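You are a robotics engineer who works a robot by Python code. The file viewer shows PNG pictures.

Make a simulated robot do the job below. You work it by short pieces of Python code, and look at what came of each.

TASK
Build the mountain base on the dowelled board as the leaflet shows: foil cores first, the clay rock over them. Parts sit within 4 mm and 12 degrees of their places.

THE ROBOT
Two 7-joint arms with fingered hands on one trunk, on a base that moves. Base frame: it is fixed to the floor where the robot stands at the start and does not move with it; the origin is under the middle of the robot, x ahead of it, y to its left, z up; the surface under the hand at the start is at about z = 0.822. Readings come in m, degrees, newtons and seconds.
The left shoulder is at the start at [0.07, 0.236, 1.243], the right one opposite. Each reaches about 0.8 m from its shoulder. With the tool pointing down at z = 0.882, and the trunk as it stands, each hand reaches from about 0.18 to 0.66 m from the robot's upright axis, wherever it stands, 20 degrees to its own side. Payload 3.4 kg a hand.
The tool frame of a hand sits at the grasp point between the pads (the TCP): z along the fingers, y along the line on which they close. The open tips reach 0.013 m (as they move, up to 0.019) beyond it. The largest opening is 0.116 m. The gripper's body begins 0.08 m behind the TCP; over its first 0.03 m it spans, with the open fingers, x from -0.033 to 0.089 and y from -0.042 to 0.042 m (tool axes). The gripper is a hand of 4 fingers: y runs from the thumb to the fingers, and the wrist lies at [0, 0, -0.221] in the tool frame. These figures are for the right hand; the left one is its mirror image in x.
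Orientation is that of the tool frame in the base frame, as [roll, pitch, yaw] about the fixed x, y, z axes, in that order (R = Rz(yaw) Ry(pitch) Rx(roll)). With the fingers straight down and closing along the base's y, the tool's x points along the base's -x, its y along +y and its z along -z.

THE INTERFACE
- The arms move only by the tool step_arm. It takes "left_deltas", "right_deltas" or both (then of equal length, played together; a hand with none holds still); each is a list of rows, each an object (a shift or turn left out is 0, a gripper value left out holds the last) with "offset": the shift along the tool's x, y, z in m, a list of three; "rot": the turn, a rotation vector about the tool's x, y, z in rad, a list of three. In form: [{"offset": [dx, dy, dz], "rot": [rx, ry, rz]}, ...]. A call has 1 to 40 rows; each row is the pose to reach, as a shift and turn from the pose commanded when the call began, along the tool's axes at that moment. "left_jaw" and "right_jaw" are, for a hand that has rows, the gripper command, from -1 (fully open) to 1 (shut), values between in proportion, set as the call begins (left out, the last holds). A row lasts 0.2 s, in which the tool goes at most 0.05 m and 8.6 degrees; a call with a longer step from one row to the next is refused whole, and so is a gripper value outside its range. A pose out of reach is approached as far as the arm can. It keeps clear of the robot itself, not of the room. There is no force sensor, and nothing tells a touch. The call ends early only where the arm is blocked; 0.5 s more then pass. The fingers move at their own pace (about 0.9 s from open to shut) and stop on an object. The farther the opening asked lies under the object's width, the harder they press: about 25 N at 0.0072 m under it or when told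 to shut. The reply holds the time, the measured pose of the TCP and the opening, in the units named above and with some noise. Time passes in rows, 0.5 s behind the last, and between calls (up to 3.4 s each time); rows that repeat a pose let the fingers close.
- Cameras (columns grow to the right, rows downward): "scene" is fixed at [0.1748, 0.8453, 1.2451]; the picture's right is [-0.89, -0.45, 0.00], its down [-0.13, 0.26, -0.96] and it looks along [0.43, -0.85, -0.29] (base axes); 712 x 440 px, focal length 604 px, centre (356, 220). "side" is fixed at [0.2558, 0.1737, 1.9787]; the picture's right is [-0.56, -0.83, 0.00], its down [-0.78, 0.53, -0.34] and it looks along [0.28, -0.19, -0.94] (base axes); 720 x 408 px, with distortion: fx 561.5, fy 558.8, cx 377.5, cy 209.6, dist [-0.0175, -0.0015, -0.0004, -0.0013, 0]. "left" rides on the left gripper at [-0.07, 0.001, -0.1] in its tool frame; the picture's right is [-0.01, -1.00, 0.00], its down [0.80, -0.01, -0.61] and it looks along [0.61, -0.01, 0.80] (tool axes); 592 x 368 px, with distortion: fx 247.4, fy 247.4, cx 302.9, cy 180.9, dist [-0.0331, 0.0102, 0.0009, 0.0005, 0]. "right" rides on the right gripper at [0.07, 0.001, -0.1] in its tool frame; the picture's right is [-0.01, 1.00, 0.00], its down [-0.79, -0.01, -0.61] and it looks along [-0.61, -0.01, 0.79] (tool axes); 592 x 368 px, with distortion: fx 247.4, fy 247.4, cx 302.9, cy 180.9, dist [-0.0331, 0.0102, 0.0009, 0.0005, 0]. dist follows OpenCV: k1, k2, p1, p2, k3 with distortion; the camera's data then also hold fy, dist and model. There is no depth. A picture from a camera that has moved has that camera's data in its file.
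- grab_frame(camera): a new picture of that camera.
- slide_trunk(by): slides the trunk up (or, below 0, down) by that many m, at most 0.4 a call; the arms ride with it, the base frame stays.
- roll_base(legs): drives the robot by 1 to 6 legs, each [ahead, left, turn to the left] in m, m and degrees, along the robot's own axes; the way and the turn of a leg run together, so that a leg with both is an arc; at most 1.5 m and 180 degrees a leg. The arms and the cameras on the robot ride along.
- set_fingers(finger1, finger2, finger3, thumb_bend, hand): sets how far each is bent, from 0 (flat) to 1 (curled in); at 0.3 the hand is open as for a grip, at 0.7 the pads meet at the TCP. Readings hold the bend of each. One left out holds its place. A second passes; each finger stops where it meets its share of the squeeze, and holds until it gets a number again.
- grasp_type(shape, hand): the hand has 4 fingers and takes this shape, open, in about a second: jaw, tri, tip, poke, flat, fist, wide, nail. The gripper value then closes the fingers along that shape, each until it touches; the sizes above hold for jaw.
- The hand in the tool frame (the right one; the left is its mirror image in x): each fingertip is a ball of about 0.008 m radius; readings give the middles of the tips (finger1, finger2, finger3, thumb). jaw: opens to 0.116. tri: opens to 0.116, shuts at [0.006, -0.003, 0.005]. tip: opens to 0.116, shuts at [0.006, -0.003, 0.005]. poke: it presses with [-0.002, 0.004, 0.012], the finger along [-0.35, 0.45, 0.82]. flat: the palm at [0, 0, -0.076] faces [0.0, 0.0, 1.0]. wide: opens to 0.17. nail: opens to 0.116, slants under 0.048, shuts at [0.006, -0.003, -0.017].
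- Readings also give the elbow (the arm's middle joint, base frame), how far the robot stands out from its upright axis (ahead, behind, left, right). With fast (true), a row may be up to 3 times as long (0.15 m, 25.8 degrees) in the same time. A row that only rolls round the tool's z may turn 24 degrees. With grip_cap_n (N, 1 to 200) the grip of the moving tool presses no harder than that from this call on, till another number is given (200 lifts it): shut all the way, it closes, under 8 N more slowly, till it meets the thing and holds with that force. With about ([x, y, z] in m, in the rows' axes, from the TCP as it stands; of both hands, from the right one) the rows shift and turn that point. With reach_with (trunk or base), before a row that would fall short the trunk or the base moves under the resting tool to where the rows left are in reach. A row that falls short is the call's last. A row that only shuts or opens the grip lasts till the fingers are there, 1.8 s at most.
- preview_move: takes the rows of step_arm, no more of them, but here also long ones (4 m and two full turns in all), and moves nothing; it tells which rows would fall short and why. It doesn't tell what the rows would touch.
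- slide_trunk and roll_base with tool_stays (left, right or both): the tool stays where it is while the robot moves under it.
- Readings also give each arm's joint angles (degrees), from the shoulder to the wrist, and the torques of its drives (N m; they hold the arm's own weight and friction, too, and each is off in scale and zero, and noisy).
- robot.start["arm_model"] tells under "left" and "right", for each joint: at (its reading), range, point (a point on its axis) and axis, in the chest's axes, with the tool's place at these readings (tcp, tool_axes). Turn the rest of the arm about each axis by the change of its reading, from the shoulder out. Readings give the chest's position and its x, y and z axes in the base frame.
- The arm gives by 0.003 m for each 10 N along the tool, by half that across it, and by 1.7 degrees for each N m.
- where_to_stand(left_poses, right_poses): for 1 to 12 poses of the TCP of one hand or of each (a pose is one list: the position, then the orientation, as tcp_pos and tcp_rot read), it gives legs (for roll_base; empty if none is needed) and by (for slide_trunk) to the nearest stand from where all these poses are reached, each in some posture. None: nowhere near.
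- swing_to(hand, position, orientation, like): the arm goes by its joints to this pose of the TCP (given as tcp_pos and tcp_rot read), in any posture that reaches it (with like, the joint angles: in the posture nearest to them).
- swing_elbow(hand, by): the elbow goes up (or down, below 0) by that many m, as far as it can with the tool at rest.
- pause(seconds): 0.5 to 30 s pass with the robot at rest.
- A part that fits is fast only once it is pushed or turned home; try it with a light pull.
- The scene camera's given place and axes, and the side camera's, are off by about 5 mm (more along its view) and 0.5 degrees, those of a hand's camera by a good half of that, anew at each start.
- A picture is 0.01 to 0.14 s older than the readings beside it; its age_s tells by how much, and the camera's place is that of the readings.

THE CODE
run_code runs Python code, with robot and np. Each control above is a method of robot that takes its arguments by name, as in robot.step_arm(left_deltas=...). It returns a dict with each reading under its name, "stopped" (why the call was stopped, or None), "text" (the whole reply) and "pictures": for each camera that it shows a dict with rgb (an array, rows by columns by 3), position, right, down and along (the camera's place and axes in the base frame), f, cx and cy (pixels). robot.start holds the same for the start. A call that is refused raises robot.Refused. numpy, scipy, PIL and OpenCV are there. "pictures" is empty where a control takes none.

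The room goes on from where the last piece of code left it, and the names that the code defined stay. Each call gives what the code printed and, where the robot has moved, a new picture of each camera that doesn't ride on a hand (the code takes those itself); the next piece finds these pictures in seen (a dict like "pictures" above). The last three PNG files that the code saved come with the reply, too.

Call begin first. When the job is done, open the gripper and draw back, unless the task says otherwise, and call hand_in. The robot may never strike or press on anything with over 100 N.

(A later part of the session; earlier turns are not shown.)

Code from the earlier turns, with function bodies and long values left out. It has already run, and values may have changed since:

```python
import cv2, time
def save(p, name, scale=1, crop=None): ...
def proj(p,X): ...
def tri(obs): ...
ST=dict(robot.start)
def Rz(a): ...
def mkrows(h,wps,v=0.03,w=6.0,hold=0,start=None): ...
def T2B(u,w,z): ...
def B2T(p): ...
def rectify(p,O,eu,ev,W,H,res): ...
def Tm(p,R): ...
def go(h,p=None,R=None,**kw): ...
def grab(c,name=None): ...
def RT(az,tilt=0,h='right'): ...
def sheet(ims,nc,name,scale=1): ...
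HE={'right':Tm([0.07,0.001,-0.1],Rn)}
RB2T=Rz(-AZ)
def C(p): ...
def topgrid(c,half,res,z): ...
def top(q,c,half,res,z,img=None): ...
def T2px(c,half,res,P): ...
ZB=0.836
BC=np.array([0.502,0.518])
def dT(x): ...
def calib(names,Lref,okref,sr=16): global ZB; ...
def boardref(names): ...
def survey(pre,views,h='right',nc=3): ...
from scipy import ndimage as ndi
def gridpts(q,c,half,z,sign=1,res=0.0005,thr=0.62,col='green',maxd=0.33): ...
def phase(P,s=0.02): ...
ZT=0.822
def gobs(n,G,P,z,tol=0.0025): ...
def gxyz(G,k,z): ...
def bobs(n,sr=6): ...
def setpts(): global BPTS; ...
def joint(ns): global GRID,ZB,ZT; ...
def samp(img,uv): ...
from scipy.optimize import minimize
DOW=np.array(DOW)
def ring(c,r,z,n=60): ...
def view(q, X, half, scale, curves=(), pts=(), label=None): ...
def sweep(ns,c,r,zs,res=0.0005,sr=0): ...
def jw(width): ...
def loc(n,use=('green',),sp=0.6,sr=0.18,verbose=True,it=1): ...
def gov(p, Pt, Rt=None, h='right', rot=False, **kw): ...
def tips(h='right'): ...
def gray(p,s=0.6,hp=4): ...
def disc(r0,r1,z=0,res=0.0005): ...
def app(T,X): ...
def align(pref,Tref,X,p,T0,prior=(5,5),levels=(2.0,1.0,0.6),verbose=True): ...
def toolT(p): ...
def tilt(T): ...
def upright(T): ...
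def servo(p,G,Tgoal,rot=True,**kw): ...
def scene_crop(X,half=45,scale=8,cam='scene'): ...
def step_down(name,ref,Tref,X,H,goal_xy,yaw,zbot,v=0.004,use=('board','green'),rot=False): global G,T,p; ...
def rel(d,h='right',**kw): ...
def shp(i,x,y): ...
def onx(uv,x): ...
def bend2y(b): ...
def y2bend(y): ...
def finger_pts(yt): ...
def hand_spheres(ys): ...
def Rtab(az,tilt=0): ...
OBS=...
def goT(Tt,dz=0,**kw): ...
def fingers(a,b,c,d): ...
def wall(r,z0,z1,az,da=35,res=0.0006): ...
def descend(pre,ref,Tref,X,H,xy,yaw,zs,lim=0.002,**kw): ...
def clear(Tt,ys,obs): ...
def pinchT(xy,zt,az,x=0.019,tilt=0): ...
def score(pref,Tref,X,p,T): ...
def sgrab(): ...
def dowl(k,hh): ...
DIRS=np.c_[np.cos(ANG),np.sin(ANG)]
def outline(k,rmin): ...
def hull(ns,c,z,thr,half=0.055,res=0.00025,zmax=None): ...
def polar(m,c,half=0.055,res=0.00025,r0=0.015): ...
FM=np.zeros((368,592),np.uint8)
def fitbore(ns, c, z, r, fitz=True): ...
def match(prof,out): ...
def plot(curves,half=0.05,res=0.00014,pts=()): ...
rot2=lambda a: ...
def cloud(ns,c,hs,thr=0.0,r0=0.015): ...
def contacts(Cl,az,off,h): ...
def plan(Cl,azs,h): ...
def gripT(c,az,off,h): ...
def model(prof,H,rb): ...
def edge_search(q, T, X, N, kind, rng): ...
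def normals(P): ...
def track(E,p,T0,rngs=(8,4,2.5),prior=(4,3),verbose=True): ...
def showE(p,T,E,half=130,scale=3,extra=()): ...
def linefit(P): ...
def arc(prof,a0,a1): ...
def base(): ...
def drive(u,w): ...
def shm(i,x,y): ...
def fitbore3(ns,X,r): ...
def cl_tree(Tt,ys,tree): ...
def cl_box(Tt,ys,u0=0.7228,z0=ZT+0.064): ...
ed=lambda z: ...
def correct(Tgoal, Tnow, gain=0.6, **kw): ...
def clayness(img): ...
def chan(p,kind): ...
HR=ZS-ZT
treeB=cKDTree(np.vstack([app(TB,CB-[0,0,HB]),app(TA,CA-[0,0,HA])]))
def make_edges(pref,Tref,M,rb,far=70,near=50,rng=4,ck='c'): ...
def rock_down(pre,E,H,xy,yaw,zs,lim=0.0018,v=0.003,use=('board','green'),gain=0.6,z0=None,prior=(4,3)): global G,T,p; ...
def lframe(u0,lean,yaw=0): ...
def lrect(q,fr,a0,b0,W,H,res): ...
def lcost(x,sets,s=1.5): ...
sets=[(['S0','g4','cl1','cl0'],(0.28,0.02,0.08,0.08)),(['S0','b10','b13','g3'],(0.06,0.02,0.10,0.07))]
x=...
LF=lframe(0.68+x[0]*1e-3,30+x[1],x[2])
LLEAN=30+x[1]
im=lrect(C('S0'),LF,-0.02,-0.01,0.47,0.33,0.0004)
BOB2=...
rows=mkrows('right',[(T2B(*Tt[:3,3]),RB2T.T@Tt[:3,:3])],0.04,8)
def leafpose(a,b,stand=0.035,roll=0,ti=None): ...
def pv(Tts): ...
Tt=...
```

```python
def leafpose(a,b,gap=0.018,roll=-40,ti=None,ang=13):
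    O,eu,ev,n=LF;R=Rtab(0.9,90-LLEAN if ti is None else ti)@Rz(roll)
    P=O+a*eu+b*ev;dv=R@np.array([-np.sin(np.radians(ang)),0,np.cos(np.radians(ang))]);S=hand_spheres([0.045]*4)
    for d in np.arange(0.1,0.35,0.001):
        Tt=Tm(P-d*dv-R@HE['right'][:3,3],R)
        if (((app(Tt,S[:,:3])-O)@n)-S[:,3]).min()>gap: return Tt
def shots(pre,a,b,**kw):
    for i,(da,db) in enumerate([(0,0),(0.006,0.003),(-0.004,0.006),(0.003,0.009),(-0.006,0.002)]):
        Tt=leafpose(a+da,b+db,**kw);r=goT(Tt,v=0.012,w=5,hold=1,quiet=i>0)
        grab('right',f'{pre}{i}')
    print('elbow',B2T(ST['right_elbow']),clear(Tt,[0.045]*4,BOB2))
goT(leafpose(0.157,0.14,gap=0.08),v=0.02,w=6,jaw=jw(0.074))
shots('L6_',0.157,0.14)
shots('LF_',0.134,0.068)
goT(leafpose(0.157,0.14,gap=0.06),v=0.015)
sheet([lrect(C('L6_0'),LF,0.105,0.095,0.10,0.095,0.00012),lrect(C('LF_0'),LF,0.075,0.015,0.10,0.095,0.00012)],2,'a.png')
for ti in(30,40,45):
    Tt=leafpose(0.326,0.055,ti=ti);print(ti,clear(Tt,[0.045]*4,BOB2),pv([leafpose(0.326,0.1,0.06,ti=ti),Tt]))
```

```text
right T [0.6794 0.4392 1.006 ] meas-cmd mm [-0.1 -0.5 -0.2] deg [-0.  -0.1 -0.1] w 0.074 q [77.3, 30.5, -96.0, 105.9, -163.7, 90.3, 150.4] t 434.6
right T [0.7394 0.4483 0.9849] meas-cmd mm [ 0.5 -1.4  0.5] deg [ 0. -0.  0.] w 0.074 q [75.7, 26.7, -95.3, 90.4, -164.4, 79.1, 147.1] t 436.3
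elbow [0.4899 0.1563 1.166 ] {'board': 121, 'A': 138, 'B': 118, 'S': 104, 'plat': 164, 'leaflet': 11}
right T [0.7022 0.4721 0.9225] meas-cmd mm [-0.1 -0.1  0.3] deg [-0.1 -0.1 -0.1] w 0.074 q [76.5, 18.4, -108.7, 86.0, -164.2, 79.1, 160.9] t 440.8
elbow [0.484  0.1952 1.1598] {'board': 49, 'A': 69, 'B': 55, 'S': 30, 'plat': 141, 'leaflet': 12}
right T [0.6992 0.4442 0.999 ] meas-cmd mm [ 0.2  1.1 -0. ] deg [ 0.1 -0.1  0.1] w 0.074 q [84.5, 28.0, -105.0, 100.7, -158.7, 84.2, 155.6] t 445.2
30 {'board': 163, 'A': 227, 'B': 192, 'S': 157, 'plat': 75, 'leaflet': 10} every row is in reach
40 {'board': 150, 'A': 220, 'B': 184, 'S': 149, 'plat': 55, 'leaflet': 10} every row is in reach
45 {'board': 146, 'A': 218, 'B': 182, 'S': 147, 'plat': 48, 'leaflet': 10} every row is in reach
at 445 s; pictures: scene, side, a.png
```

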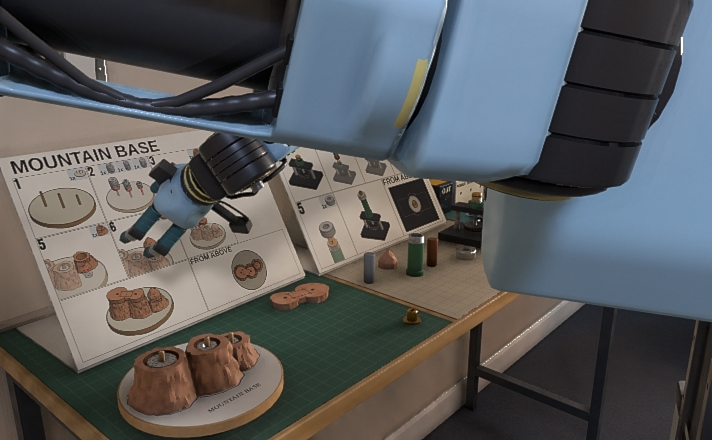

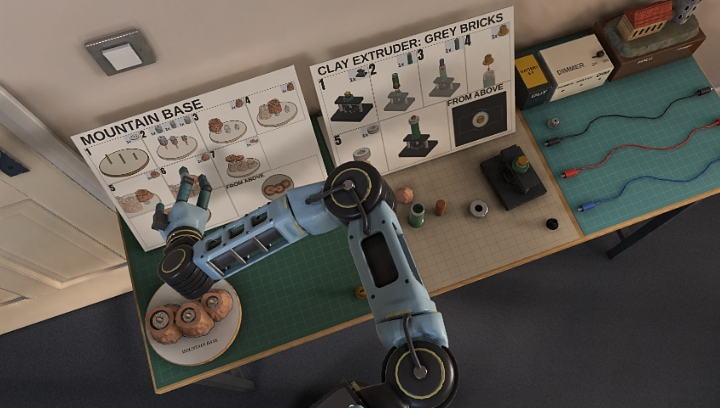

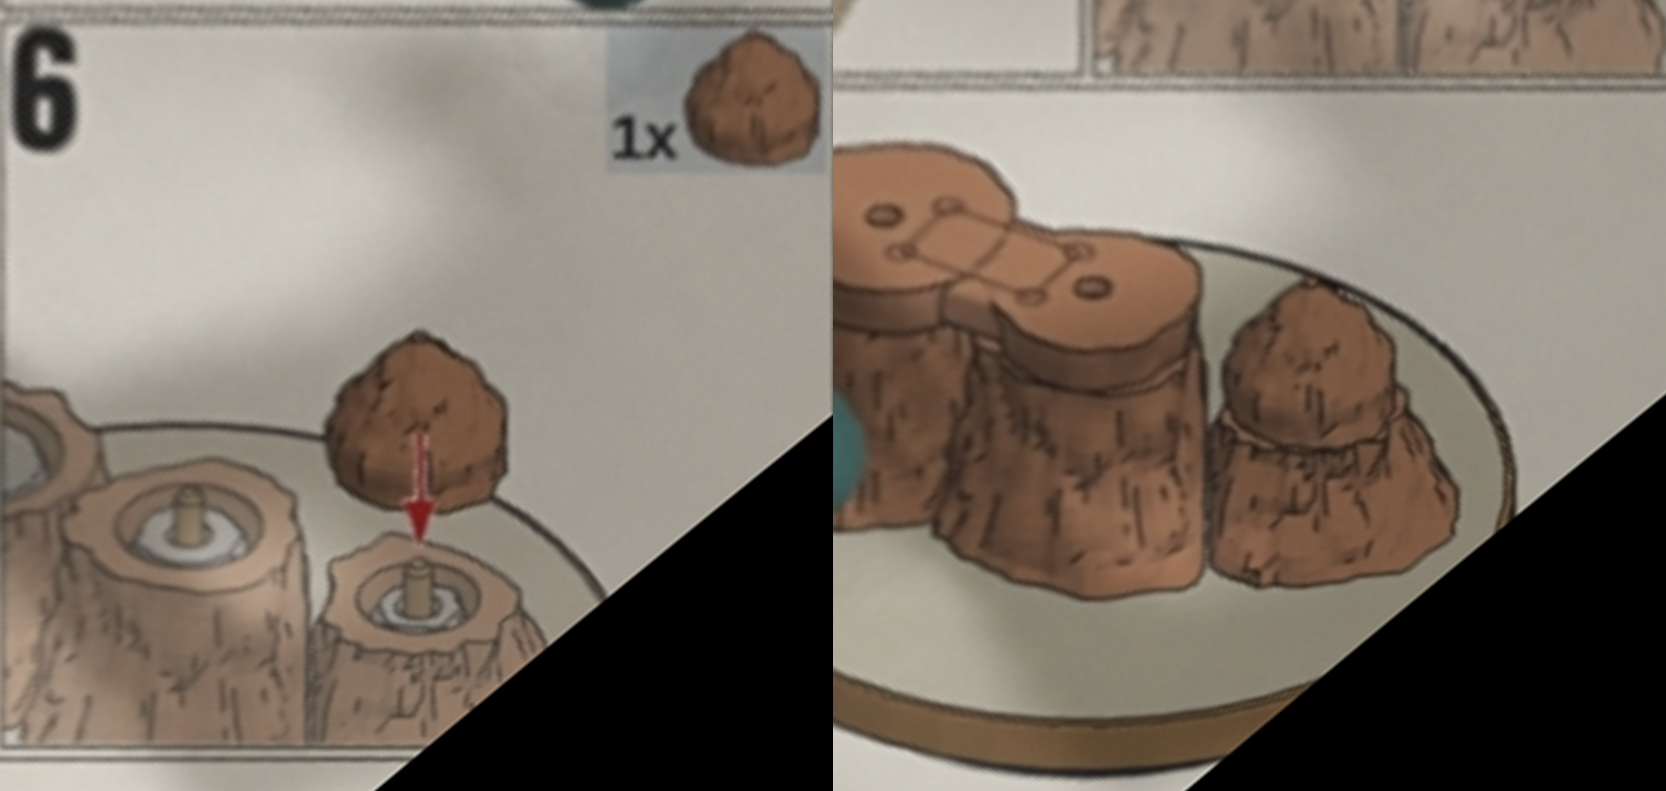

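```python
goT(leafpose(0.326,0.10,0.06,ti=42),v=0.02,w=5)
shots('LA_',0.322,0.052,ti=42)
goT(leafpose(0.326,0.12,0.08,ti=30),v=0.015,w=5)
def stack(pre,a0,b0,W,H,res,n=5):
    ims=[lrect(C(f'{pre}{i}'),LF,a0,b0,W,H,res).astype(np.float32) for i in range(n)]
    g=lambda t:cv2.GaussianBlur(t.mean(2),(0,0),3)
    out=[ims[0]];msk=[(ims[0].sum(2)>5)]
    for t in ims[1:]:
        sh,_=cv2.phaseCorrelate(g(ims[0])-cv2.GaussianBlur(g(ims[0]),(0,0),12),g(t)-cv2.GaussianBlur(g(t),(0,0),12),cv2.createHanningWindow(t.shape[1::-1],cv2.CV_32F))
        M=np.float32([[1,0,sh[0]],[0,1,sh[1]]]);mk=cv2.erode(np.uint8(t.sum(2)>5),np.ones((31,31),np.uint8))
        cc,M=cv2.findTransformECC(g(ims[0]),g(t),M,cv2.MOTION_AFFINE,(3,100,1e-6),mk,1);print(round(cc,3),end=' ')
        w=cv2.warpAffine(t,M,t.shape[1::-1],flags=cv2.INTER_CUBIC|cv2.WARP_INVERSE_MAP);out.append(w);msk.append(cv2.erode(np.uint8(w.sum(2)>5),np.ones((15,15),np.uint8))>0)
    msk=np.array(msk)[...,None];return (np.array(out)*msk).sum(0)/np.maximum(msk.sum(0),1)
def sharp(t,s=4,k=1.2,gain=1.5): return np.uint8(np.clip((t+k*(t-cv2.GaussianBlur(t,(0,0),s)))*gain,0,255))
LA=stack('LA_',0.274,0.030,0.072,0.042,0.00005);save(sharp(LA,7),'a.png')
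L6=stack('L6_',0.138,0.105,0.036,0.052,0.00005);LFi=stack('LF_',0.116,0.036,0.036,0.052,0.00005)
sheet([sharp(L6,7),sharp(LFi,7)],2,'b.png')
```

```text
right T [0.6817 0.269  0.9916] meas-cmd mm [-0.5 -1.2 -0.8] deg [-0.  -0.1  0.3] w 0.074 q [90.3, 65.2, -104.6, 121.5, -140.9, 71.1, 137.4] t 447.5
right T [0.6911 0.2802 0.9251] meas-cmd mm [-0.4 -0.3  0.3] deg [-0.1 -0.1  0.2] w 0.074 q [80.8, 58.5, -106.7, 112.8, -150.3, 65.6, 143.9] t 449.9
elbow [0.4509 0.0165 1.2013] {'board': 140, 'A': 210, 'B': 175, 'S': 140, 'plat': 53, 'leaflet': 10}
right T [0.6847 0.2654 1.0512] meas-cmd mm [0.6 0.9 0.6] deg [-0.1  0.  -0. ] w 0.074 q [93.4, 64.4, -93.8, 114.3, -117.4, 78.1, 121.4] t 455.0
0.978 0.954 0.941 0.97 0.965 0.778 0.932 0.987 0.957 0.811 0.846 0.859
at 455 s; pictures: scene, side, a.png, b.png
```

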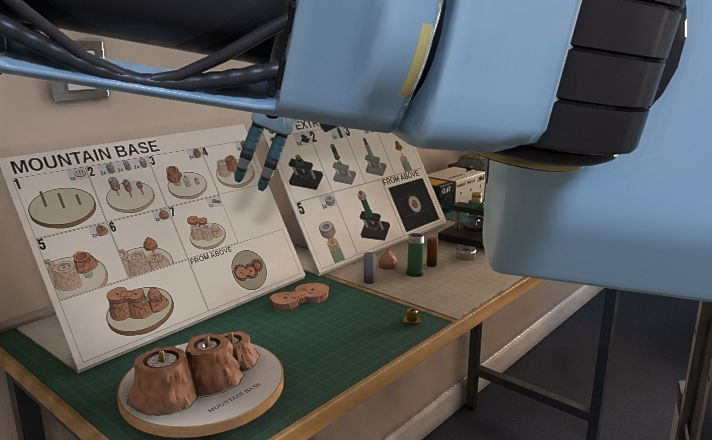

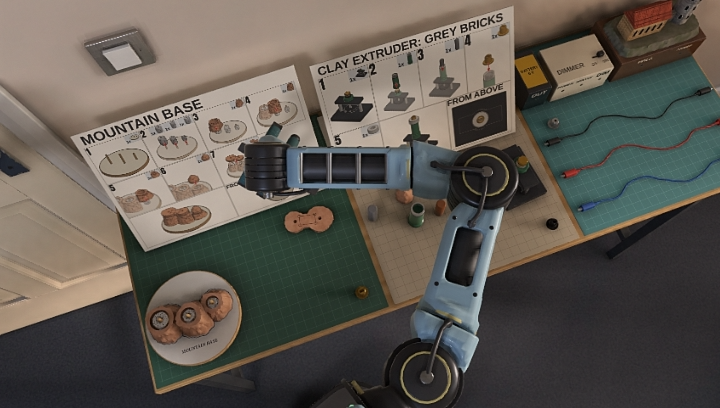

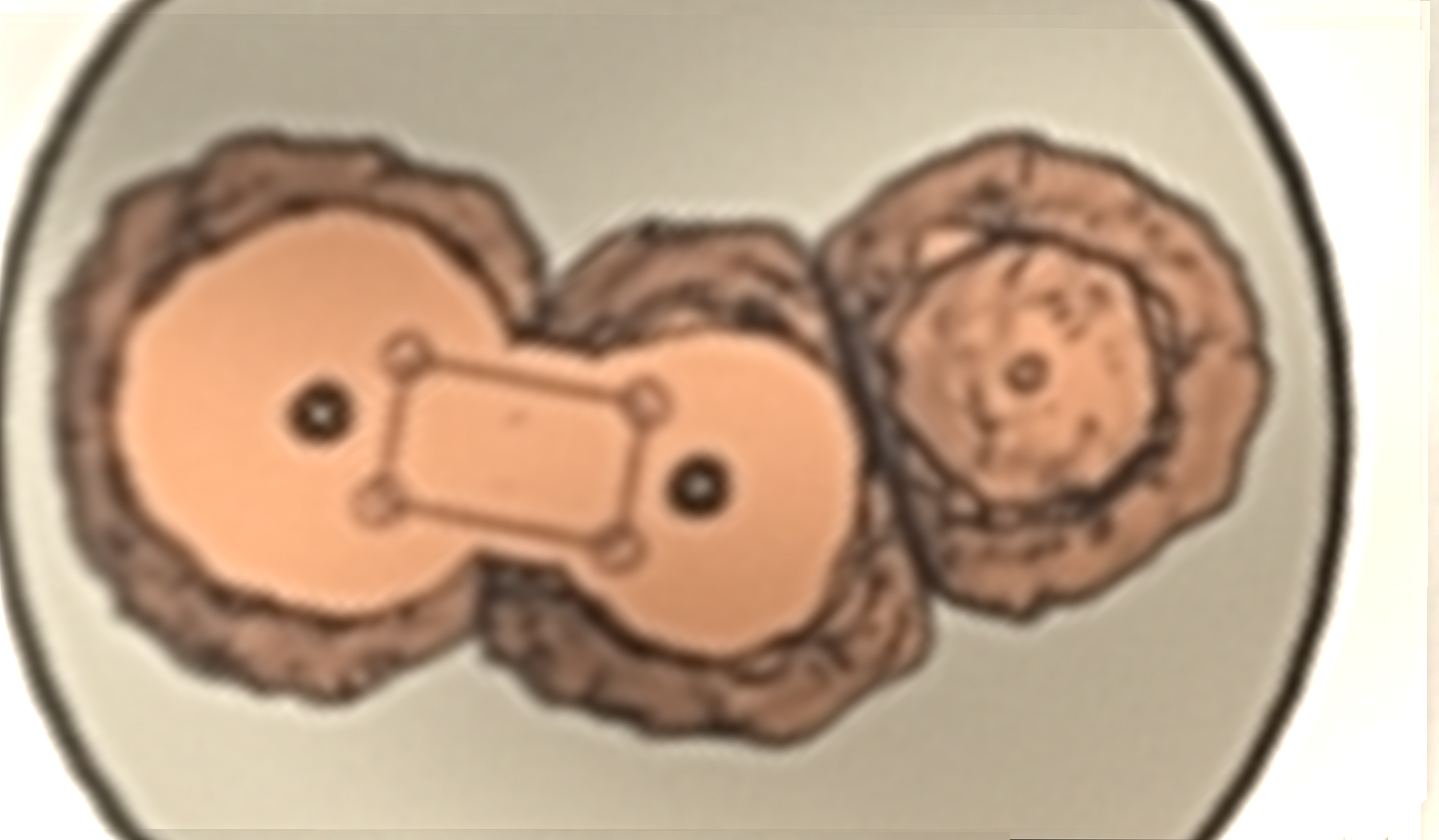

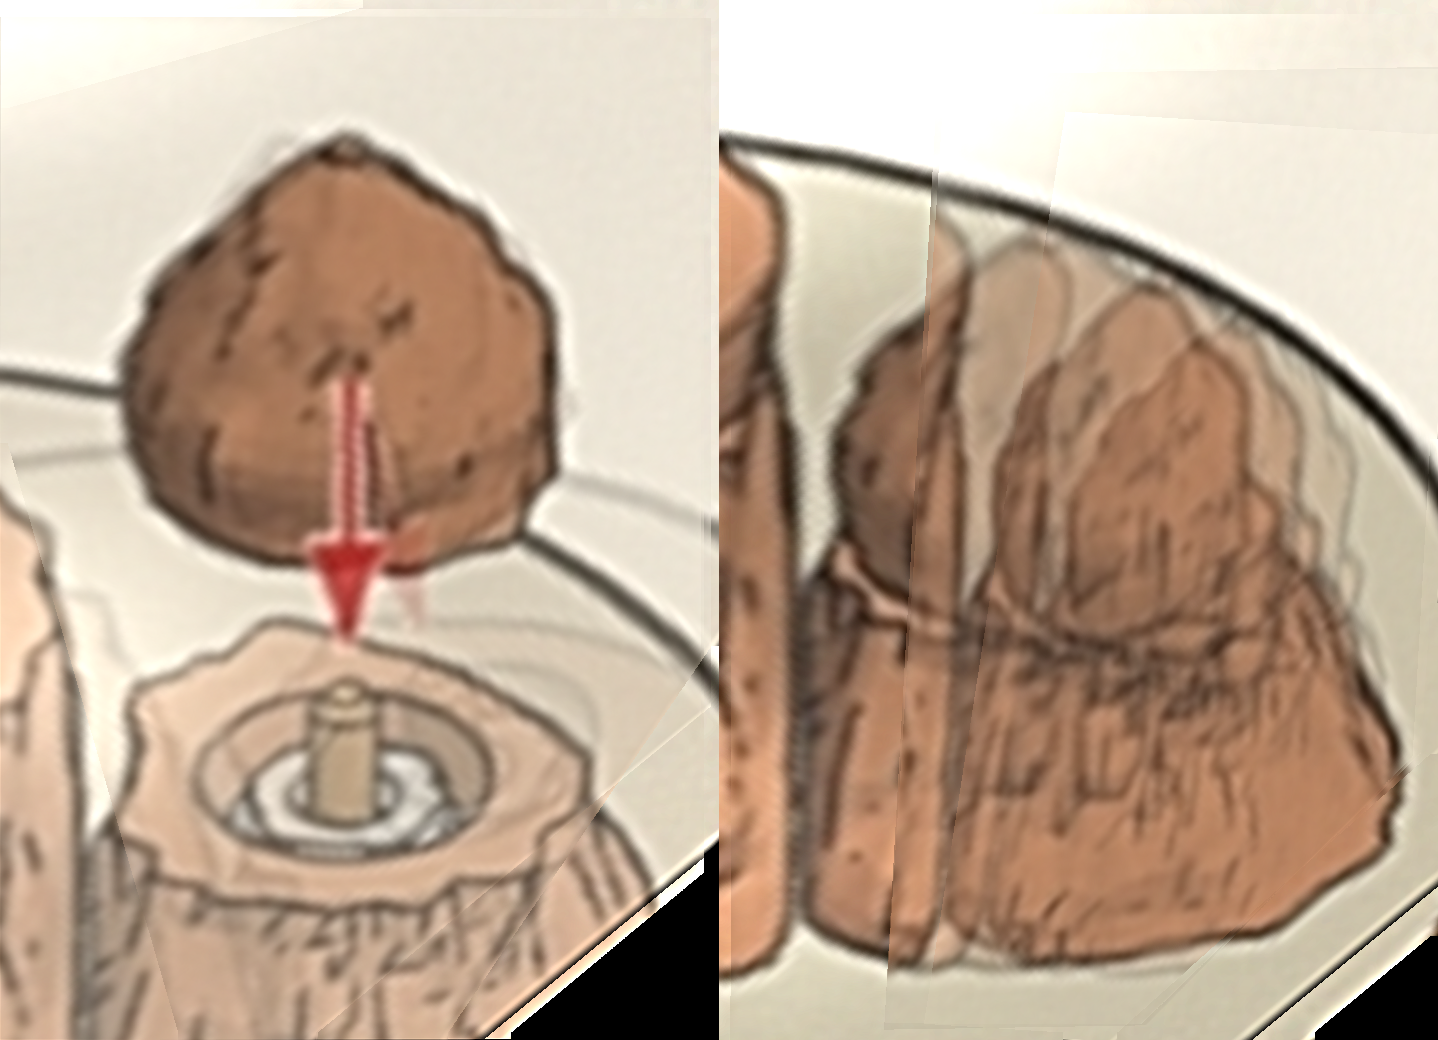

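```python
go('right',T2B(0.58,0.20,1.02),RT(60,0),w=7,jaw=-1)
survey('p',[(0.61,0.06,0.945,90,-15),(0.61,0.0,0.93,90,0),(0.615,-0.03,0.93,90,10),(0.60,0.0,0.93,35,5),(0.60,0.01,0.93,135,5),(0.59,0.015,0.93,180,0),(0.61,0.015,0.93,180,10),(0.60,0.03,0.93,225,5),(0.61,0.04,0.93,265,5)])
pn=[f'p{i}' for i in range(9)]
for n in pn: loc(n,('tan',),sp=1)
sheet([view(C(n),[0.615,0.0162,ZT+0.012],45,5.5,label=n) for n in pn],3,'sheet.png')
```

```text
right T [0.5813 0.199  1.0199] meas-cmd mm [ 1.2 -0.9 -0.1] deg [ 0.4  0.1 -0.2] w 0.1158 q [91.4, 75.5, -91.6, 115.7, -89.7, 89.2, 89.6] t 456.7
right T [0.611  0.0589 0.9458] meas-cmd mm [ 0.8 -1.   0.7] deg [ 0.3  0.2 -0.1] w 0.1158 q [83.1, 81.6, -97.0, 105.2, -105.3, 87.2, 45.0] t 458.6
right T [0.61   0.0006 0.9287] meas-cmd mm [-0.1  0.5 -1. ] deg [0.1 0.3 0.2] w 0.1158 q [80.2, 92.1, -96.5, 96.4, -91.3, 73.9, 23.6] t 460.5
right T [ 0.6151 -0.0296  0.9297] meas-cmd mm [ 0.1  0.4 -0.2] deg [ 0.1 -0.1  0.1] w 0.1158 q [79.4, 94.1, -96.9, 86.0, -77.4, 70.8, 7.5] t 461.5
right T [0.5999 0.0012 0.9299] meas-cmd mm [-0.1  1.1 -0.1] deg [ 0.1  0.1 -0.3] w 0.1158 q [76.0, 98.1, -93.0, 102.3, -90.5, 68.1, 78.6] t 463.3
right T [0.5989 0.0107 0.9295] meas-cmd mm [-0.9  0.7 -0.5] deg [-0.   0.3 -0.3] w 0.1158 q [71.5, 92.1, -87.3, 95.6, -86.1, 76.2, -23.0] t 466.4
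right T [0.5889 0.015  0.93  ] meas-cmd mm [-1.  0. -0.] deg [-0.2 -0.  -0.2] w 0.1158 q [68.9, 95.3, -85.6, 103.9, -92.4, 73.4, -61.5] t 468.1
right T [0.6083 0.0152 0.9309] meas-cmd mm [-1.5  0.2  0.8] deg [ 0.2 -0.  -0.2] w 0.1158 q [69.8, 84.3, -83.8, 88.2, -87.7, 84.9, -67.2] t 469.4
right T [0.5996 0.032  0.9299] meas-cmd mm [-0.3  1.9 -0.1] deg [-0.1 -0.   0. ] w 0.1158 q [67.5, 88.6, -82.5, 100.4, -94.7, 80.2, -103.2] t 471.1
right T [0.6092 0.04   0.9298] meas-cmd mm [-0.8 -0.1 -0.2] deg [ 0.1 -0.   0.1] w 0.1158 q [66.1, 87.6, -80.9, 102.1, -98.0, 78.7, -140.1] t 472.8
loc [79] res 0.07 tcp [0.6103 0.0596 0.946 ] dev mm [ 0.09 -0.35  0.93] deg [ 0.31  0.19 -0.13]
loc [75] res 0.09 tcp [0.6097 0.0003 0.9298] dev mm [-0.35  0.24  0.07] deg [0.08 0.25 0.01]
loc [75] res 0.09 tcp [ 0.6143 -0.0292  0.9301] dev mm [-0.81  0.75  0.16] deg [ 0.25 -0.07 -0.04]
loc [67] res 0.05 tcp [0.5991 0.0013 0.9301] dev mm [-0.88  1.2   0.13] deg [ 0.12  0.03 -0.32]
loc [94] res 0.04 tcp [0.5988 0.0106 0.9303] dev mm [-1.02  0.52  0.32] deg [ 0.07  0.31 -0.36]
loc [123] res 0.09 tcp [0.5894 0.0155 0.9305] dev mm [-0.46  0.51  0.48] deg [-0.27  0.1  -0.23]
loc [108] res 0.09 tcp [0.6084 0.016  0.9299] dev mm [-1.4   0.97 -0.13] deg [ 0.05 -0.04 -0.25]
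loc [89] res 0.05 tcp [0.5991 0.0309 0.9298] dev mm [-0.79  0.87 -0.18] deg [-0.16  0.04 -0.08]
loc [96] res 0.08 tcp [0.6092 0.0409 0.93  ] dev mm [-0.8   0.77  0.  ] deg [ 0.16 -0.05  0.12]
at 473 s; pictures: scene, side, sheet.png
```

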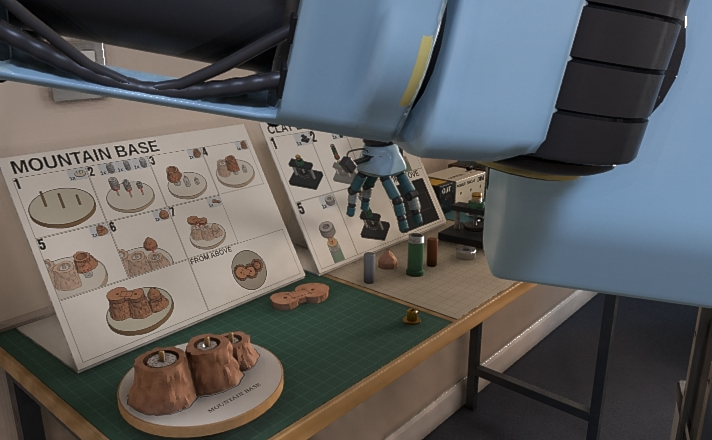

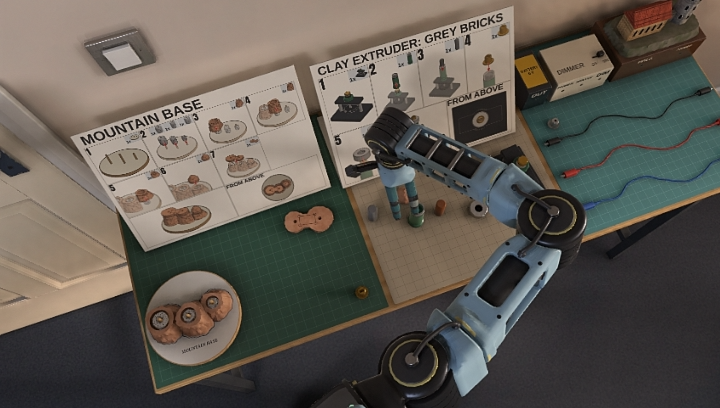

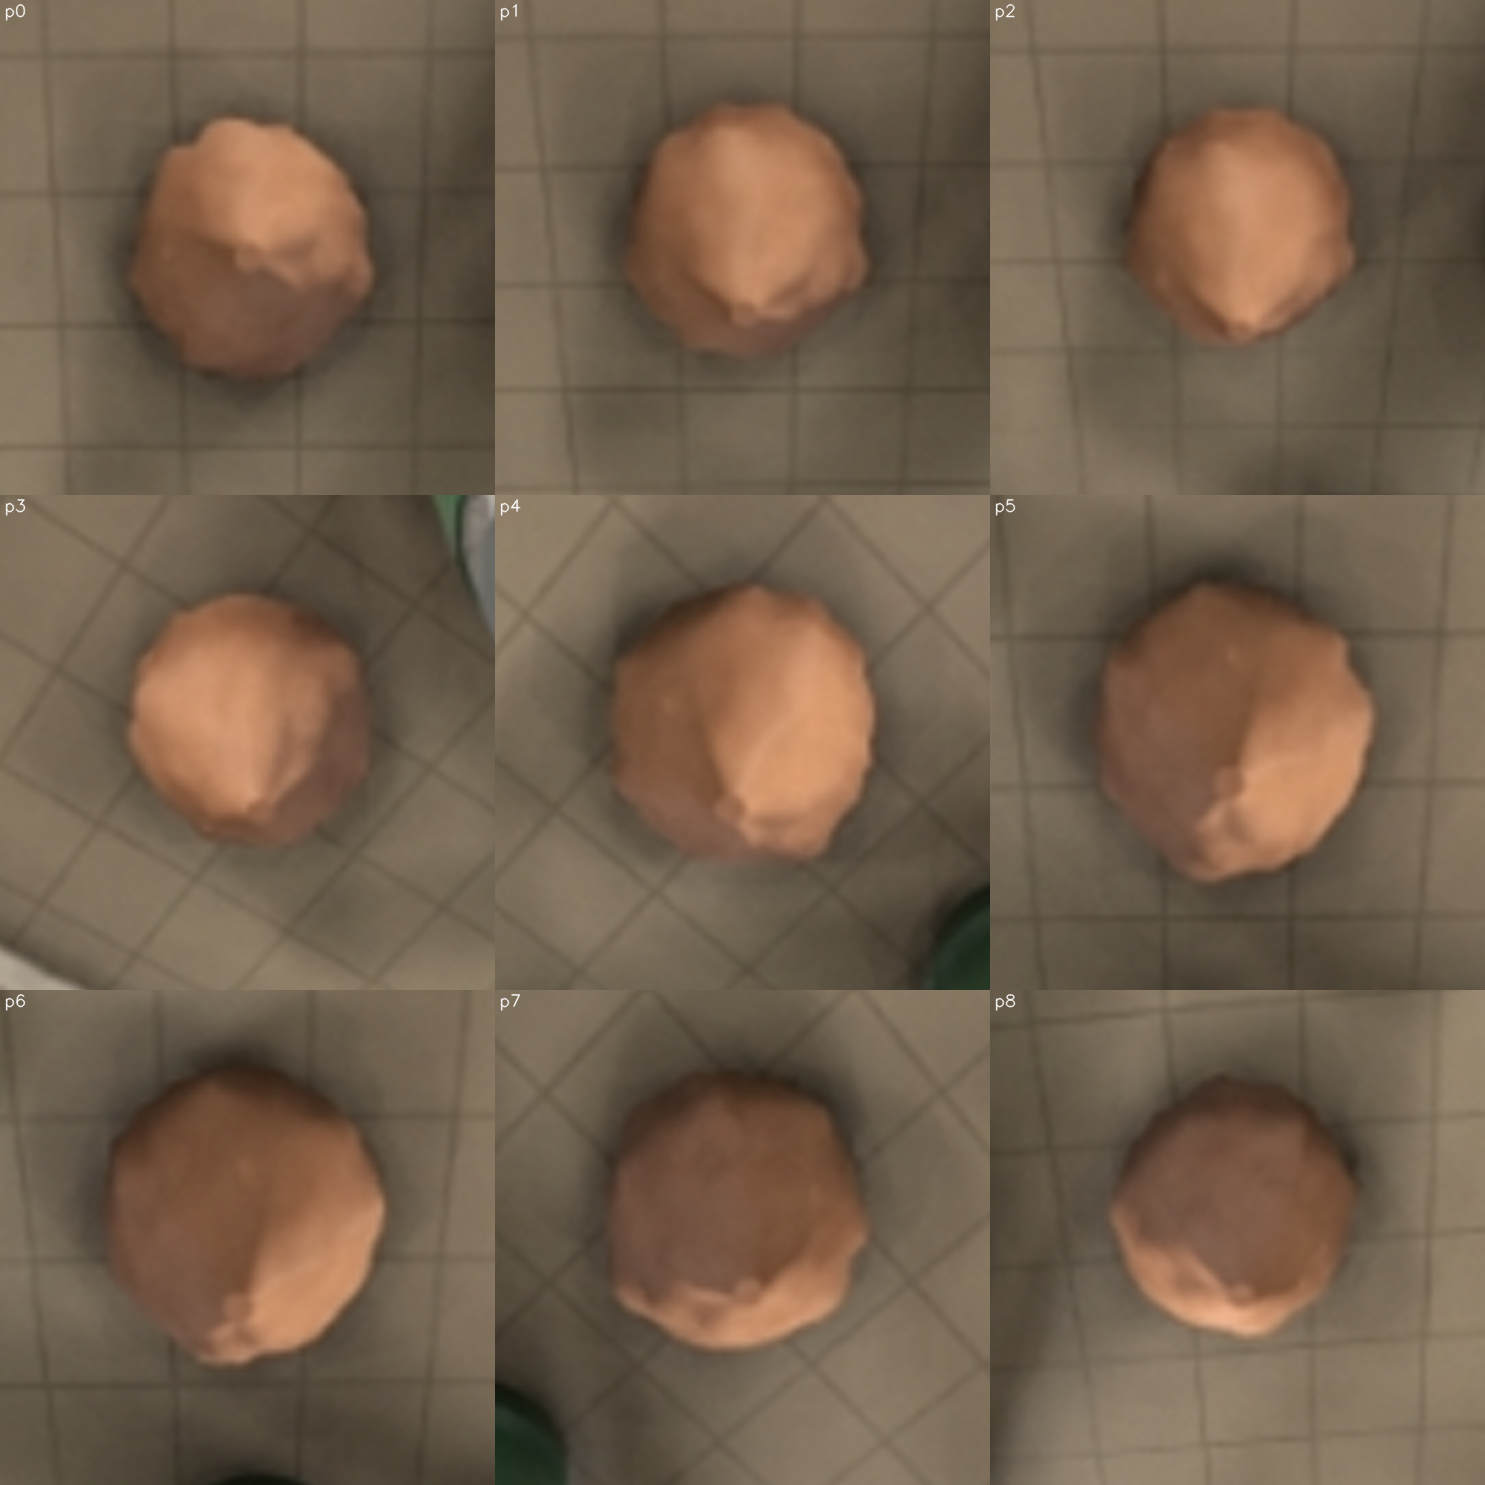

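```python
ap=[(247,258),(250,315),(250,328),(258,315),(235,313),(238,285),(238,318),(255,298),(250,302)]
APX,e=tri([(C(n),proj(C(n),[0.615,0.0162,ZT+0.012])+(np.array(a)-247.5)/5.5) for n,a in zip(pn,ap)]);print(APX,APX[2]-ZT,np.abs(e).max())
PK=APX[:2].copy();HP=APX[2]-ZT
def sil_profile(n,z,c,r0=0.012,r1=0.024):
    q=C(n);img=chan(q,'d');rs=np.arange(r0,r1,0.00005)
    P=np.concatenate([c+rs[None,:,None]*DIRS[:,None,:],np.full((360,len(rs),1),z)],-1)
    V=samp(img,proj(q,P.reshape(-1,3))).reshape(360,-1);D=-ndi.gaussian_filter1d(ndi.gaussian_filter1d(V,1.5,axis=0,mode='wrap'),5,axis=1,order=1)
    return rs[np.argmax(D,1)]
prs=[sil_profile(n,ZT+0.011,PK) for n in['p0','p5','t2','t7']]
# leaflet: holes at (322,413),(699,487), apex (1025,375); image right = -w, up = +u
h0,h1,apx=np.array([322,413.]),np.array([699,487.]),np.array([1025,375.])
sc_=np.linalg.norm(DOW[1]-DOW[0])/np.linalg.norm(h1-h0)
toT2=lambda d:np.array([-d[1],-d[0]])
ang=lambda v:np.degrees(np.arctan2(v[1],v[0]))
print('leaflet rotation',ang(DOW[1]-DOW[0])-ang(toT2(h1-h0)),ang(DOW[2]-DOW[0])-ang(toT2(apx-h0)),'scale',sc_,np.linalg.norm(DOW[2]-DOW[0])/np.linalg.norm(apx-h0))
gL=sharp(LA,7,0.8,1.2).astype(np.float32).mean(2);rs=np.arange(0.0150,0.0215,0.00005)
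UV=apx+(rs[None,:,None]/sc_)*np.c_[-DIRS[:,1],-DIRS[:,0]][:,None,:]
V=samp(gL,UV);Dg=ndi.gaussian_filter1d(ndi.gaussian_filter1d(V,1.5,axis=0,mode='wrap'),5,axis=1)
lp=[]
for v in Dg:
    mins=[i for i in range(1,len(v)-1) if v[i]<=v[i-1] and v[i]<v[i+1] and v[:i].max()-v[i]>18]
    lp.append(rs[mins[0]] if mins else rs[np.argmin(v)])
lp=ndi.median_filter(np.array(lp),5,mode='wrap')
def hp_(a):
    F=np.fft.rfft(a);F[:2]=0;return np.fft.irfft(F,360)
for n,pr in zip(['p0','p5','t2','t7'],prs):
    cc=np.array([np.corrcoef(np.roll(hp_(pr),k),hp_(lp))[0,1] for k in range(360)])
    pk=[k for k in np.argsort(-cc) if cc[k]>=cc[k-1] and cc[k]>=cc[(k+1)%360]][:4];print(n,round(pr.mean()*1e3,1),[(int(k),round(cc[k],2)) for k in pk])
a=cv2.resize(sharp(LA,7)[175:575,825:1225],(714,714),interpolation=cv2.INTER_CUBIC)
pts=(apx+(lp[:,None]/sc_)*np.c_[-DIRS[:,1],-DIRS[:,0]]-[825,175])*714/400
cv2.polylines(a,[np.int32(pts)],True,(0,255,0),1)
b=top(C('p0'),PK,200*sc_,400*sc_/714,ZT+0.011)[:714,:714]
cv2.polylines(b,[np.int32(T2px(PK,200*sc_,400*sc_/714,PK+prs[0][:,None]*DIRS))],True,(0,255,0),1)
sheet([a,b],2,'a.png')
```

```text
[0.6148 0.0176 0.8542] 0.031381181985945195 0.6
leaflet rotation 0.01966467441285147 0.07769245722762719 scale 0.00013913042937927221 0.00013937919103012024
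p0 18.5 [(155, np.float64(0.75)), (54, np.float64(0.23)), (298, np.float64(0.21)), (356, np.float64(0.2))]
p5 18.8 [(152, np.float64(0.59)), (305, np.float64(0.26)), (258, np.float64(0.23)), (57, np.float64(0.2))]
t2 18.9 [(157, np.float64(0.47)), (358, np.float64(0.36)), (208, np.float64(0.27)), (201, np.float64(0.25))]
t7 18.6 [(155, np.float64(0.65)), (300, np.float64(0.3)), (4, np.float64(0.29)), (59, np.float64(0.26))]
at 473 s; pictures: a.png
```

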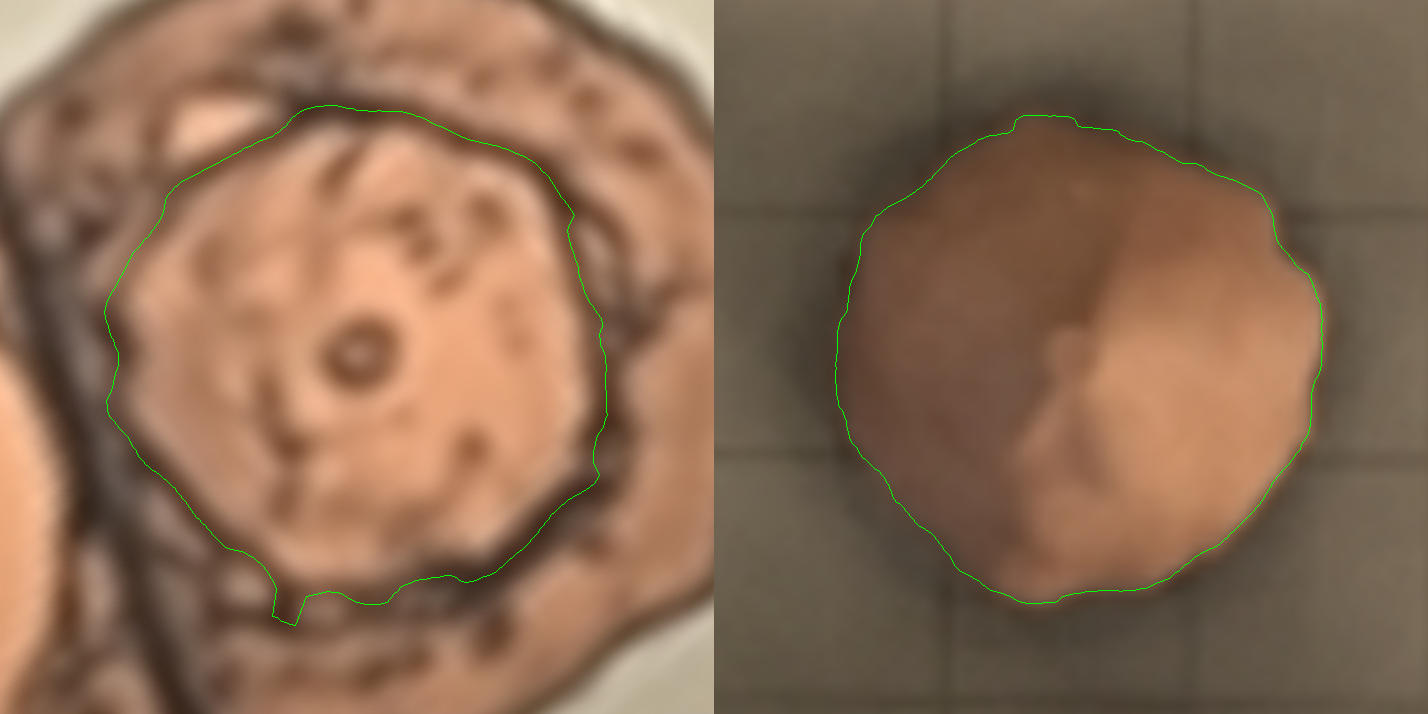

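```python
yP=154.5
def hullP(z,half=0.03,res=0.0002):
    M=[]
    for n in pn+['t1','t3','t4','t7','t8','cs0']:
        q=C(n);X=topgrid(PK,half,res,z);uv=proj(q,X.reshape(-1,3)).reshape(X.shape[:2]+(2,))
        M.append((samp(cv2.GaussianBlur(clayness(q['rgb']),(0,0),0.7),uv)>0.012)|(samp(FM,uv)>0.5))
    m=np.array(M).all(0);rs=np.arange(0,0.028,0.0001)
    V=samp(m.astype(np.float32),T2px(PK,half,res,PK+rs[None,:,None]*DIRS[:,None,:]));return rs[np.argmax(V<0.5,1)]
hs=np.arange(0.0005,0.031,0.001);PP={h:hullP(ZT+h) for h in hs};print([round(PP[h].mean()*1e3,1) for h in hs])
CP=np.vstack([np.c_[PP[h][:,None]*DIRS,np.full(360,h)] for h in hs])
TrefP=Tm([*PK,ZT+HP],np.eye(3));TgoalP=Tm([*DOW[2],ZB+HR+HP],Rz(yP))
O4=dict(barrel=OBS['barrel'],grey=OBS['grey'],orange=OBS['orange'])
for az in list(range(-20,41,10))+list(range(130,221,10)):
    print('pick',az,clear(gripT(PK,az,np.zeros(2),0.0105),[0.027]*4,O4))
for azp in(283,286,289,292,295):
    for ox in(0,-0.002,-0.004):
        az=azp-yP;off=np.array([ox,0.]);c=contacts(CP,az,off,0.0105);Tp=TgoalP@np.linalg.inv(TrefP)@gripT(PK,az,off,0.0105)
        print('place',azp,ox,np.round(c[:,0]*1e3,1),np.round(c[:,1],2),np.round(c[:,3],2),cl_tree(Tp,c[:,0]-0.001,treeB),cl_tree(Tp,[0.028]*4,treeB))
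```

```text
[np.float64(19.1), np.float64(19.2), np.float64(19.3), np.float64(19.3), np.float64(19.4), np.float64(19.4), np.float64(19.3), np.float64(19.3), np.float64(19.2), np.float64(19.0), np.float64(18.7), np.float64(18.3), np.float64(17.8), np.float64(17.3), np.float64(16.8), np.float64(16.3), np.float64(15.7), np.float64(15.2), np.float64(14.6), np.float64(14.0), np.float64(13.4), np.float64(12.8), np.float64(12.2), np.float64(11.5), np.float64(10.9), np.float64(10.2), np.float64(9.6), np.float64(8.9), np.float64(8.2), np.float64(7.5), np.float64(6.8)]
pick -20 {'barrel': 10, 'grey': 12, 'orange': 5, 'leaflet': 27}
pick -10 {'barrel': 17, 'grey': 6, 'orange': 11, 'leaflet': 30}
pick 0 {'barrel': 23, 'grey': 5, 'orange': 20, 'leaflet': 34}
pick 10 {'barrel': 20, 'grey': 9, 'orange': 29, 'leaflet': 30}
pick 20 {'barrel': 14, 'grey': 10, 'orange': 38, 'leaflet': 27}
pick 30 {'barrel': 6, 'grey': 6, 'orange': 45, 'leaflet': 24}
pick 40 {'barrel': -1, 'grey': 5, 'orange': 45, 'leaflet': 21}
pick 130 {'barrel': -13, 'grey': 38, 'orange': 10, 'leaflet': 17}
pick 140 {'barrel': -5, 'grey': 29, 'orange': 7, 'leaflet': 21}
pick 150 {'barrel': 2, 'grey': 20, 'orange': 3, 'leaflet': 24}
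pick 160 {'barrel': 10, 'grey': 12, 'orange': 5, 'leaflet': 26}
pick 170 {'barrel': 17, 'grey': 6, 'orange': 11, 'leaflet': 23}
pick 180 {'barrel': 23, 'grey': 5, 'orange': 20, 'leaflet': 22}
pick 190 {'barrel': 20, 'grey': 9, 'orange': 29, 'leaflet': 23}
pick 200 {'barrel': 14, 'grey': 10, 'orange': 38, 'leaflet': 26}
pick 210 {'barrel': 6, 'grey': 6, 'orange': 45, 'leaflet': 24}
pick 220 {'barrel': -1, 'grey': 5, 'orange': 51, 'leaflet': 21}
place 283 0 [20.4 20.2 18.5 18.2] [ 0.57 -0.64 -0.7   0.86] [-0.25 -0.13 -0.25 -0.12] -2.3 0.7
place 283 -0.002 [21.7 18.5 16.1 20.7] [ 0.58 -0.69 -0.77  0.69] [-0.25 -0.13 -0.25 -0.12] 0.4 2.5
place 283 -0.004 [23.5 15.9 13.2 22.6] [ 0.53 -0.86 -0.79  0.59] [-0.25 -0.25 -0.25 -0.12] 2.8 4.3
place 286 0 [20.6 20.  18.5 18.6] [ 0.61 -0.62 -0.67  0.77] [-0.13 -0.13 -0.37 -0.12] -0.9 2.4
place 286 -0.002 [21.9 18.3 15.9 21. ] [ 0.42 -0.65 -0.85  0.67] [-0.25 -0.25 -0.25 -0.12] 1.7 4.2
place 286 -0.004 [23.3 16.  13.5 22.6] [ 0.64 -0.78 -0.77  0.52] [-0.25 -0.25 -0.25 -0.12] 4.1 6.0
place 289 0 [20.8 19.8 18.4 18.9] [ 0.6  -0.64 -0.71  0.82] [-0.13 -0.   -0.25 -0.12] 0.4 4.1
place 289 -0.002 [22.1 18.1 16.  21.2] [ 0.52 -0.72 -0.72  0.63] [-0.25 -0.13 -0.25 -0.12] 3.0 5.9
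place 289 -0.004 [23.1 16.  13.7 22.6] [ 0.41 -0.78 -0.83  0.54] [-0.38 -0.13 -0.25 -0.25] 5.3 7.6
place 292 0 [21.1 19.6 18.3 19.2] [ 0.58 -0.58 -0.77  0.78] [-0.13 -0.13 -0.25 -0.12] -0.4 3.0
place 292 -0.002 [22.3 17.9 16.3 21.1] [ 0.44 -0.7  -0.64  0.57] [-0.13 -0.13 -0.25 -0.12] 1.9 4.6
place 292 -0.004 [23.4 15.8 13.8 22.5] [ 0.37 -0.75 -0.84  0.43] [-0.25 -0.25 -0.12 -0.25] 4.1 6.3
place 295 0 [21.2 19.4 18.3 19.4] [ 0.68 -0.69 -0.62  0.69] [-0.13 -0.13 -0.25 -0.12] -1.8 1.3
place 295 -0.002 [22.5 17.7 16.5 21.2] [ 0.43 -0.72 -0.72  0.58] [-0.13 -0.   -0.25 -0.25] 0.6 3.0
place 295 -0.004 [23.6 15.5 13.8 22.3] [ 0.42 -0.81 -0.86  0.41] [-0.13 -0.13 -0.12 -0.25] 2.8 4.7
at 473 s; pictures: none, as the robot has not moved
```

```python
PLP=plan(CP,[190,192],0.0102)
Tg=gripT(PK,191,PLP[190],0.0102);print(clear(Tg,[0.0255]*4,O4))
goT(Tg,0.10,jaw=jw(0.035),w=8)
goT(Tg,0.045,v=0.01,hold=1)
p=grab('right','pk0');loc(p,('tan',),sp=1)
gov(p,Tg[:3,3]+[0,0,0.018],Tg[:3,:3],rot=True,v=0.005,hold=1)
p=grab('right','pk0b');loc(p,('tan',),sp=1);print(Tg[:3,3]);tips()
save(p,'a.png',2)
```

```text
190 off [-0.2  0.2] y [18.9 19.3 18.8 19.5] nx [ 0.9  -0.7  -0.64  0.72] nz [-0.21 -0.21 -0.21 -0.21]
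192 off [-0.3  0.1] y [18.9 19.4 18.8 19.5] nx [ 0.8  -0.68 -0.51  0.73] nz [-0.09 -0.21 -0.09 -0.21]
{'barrel': 19, 'grey': 10, 'orange': 30, 'leaflet': 23}
right T [0.6147 0.0175 0.9383] meas-cmd mm [0.1 0.1 0.3] deg [-0.1  0.3  0.1] w 0.0343 q [63.4, 90.8, -77.4, 97.9, -91.6, 76.2, -74.5] t 475.3
right T [0.6133 0.0182 0.8823] meas-cmd mm [-1.1  0.8 -0.6] deg [-0.1  0.2  0.1] w 0.0343 q [58.3, 87.1, -80.7, 93.9, -93.2, 67.9, -74.6] t 477.3
loc [59] res 0.09 tcp [0.6141 0.018  0.8829] dev mm [-0.35  0.56 -0.05] deg [-0.06  0.21  0.13]
right T [0.6146 0.0167 0.856 ] meas-cmd mm [-0.3 -0.2 -0.1] deg [0.1 0.1 0. ] w 0.0343 q [55.8, 85.1, -82.1, 91.5, -93.9, 63.7, -74.4] t 479.0
loc [41] res 0.09 tcp [0.6139 0.0171 0.8563] dev mm [-0.96  0.29  0.24] deg [-0.07  0.15 -0.12]
[0.6146 0.0174 0.838 ]
0.0343 [0.58, 0.58, 0.58, 0.58] [[18.7, 25.5, 5.0], [-19.0, 26.4, 5.2], [-19.5, -25.9, 5.1], [19.4, -26.1, 4.9]]
at 479 s; pictures: scene, side, a.png
```

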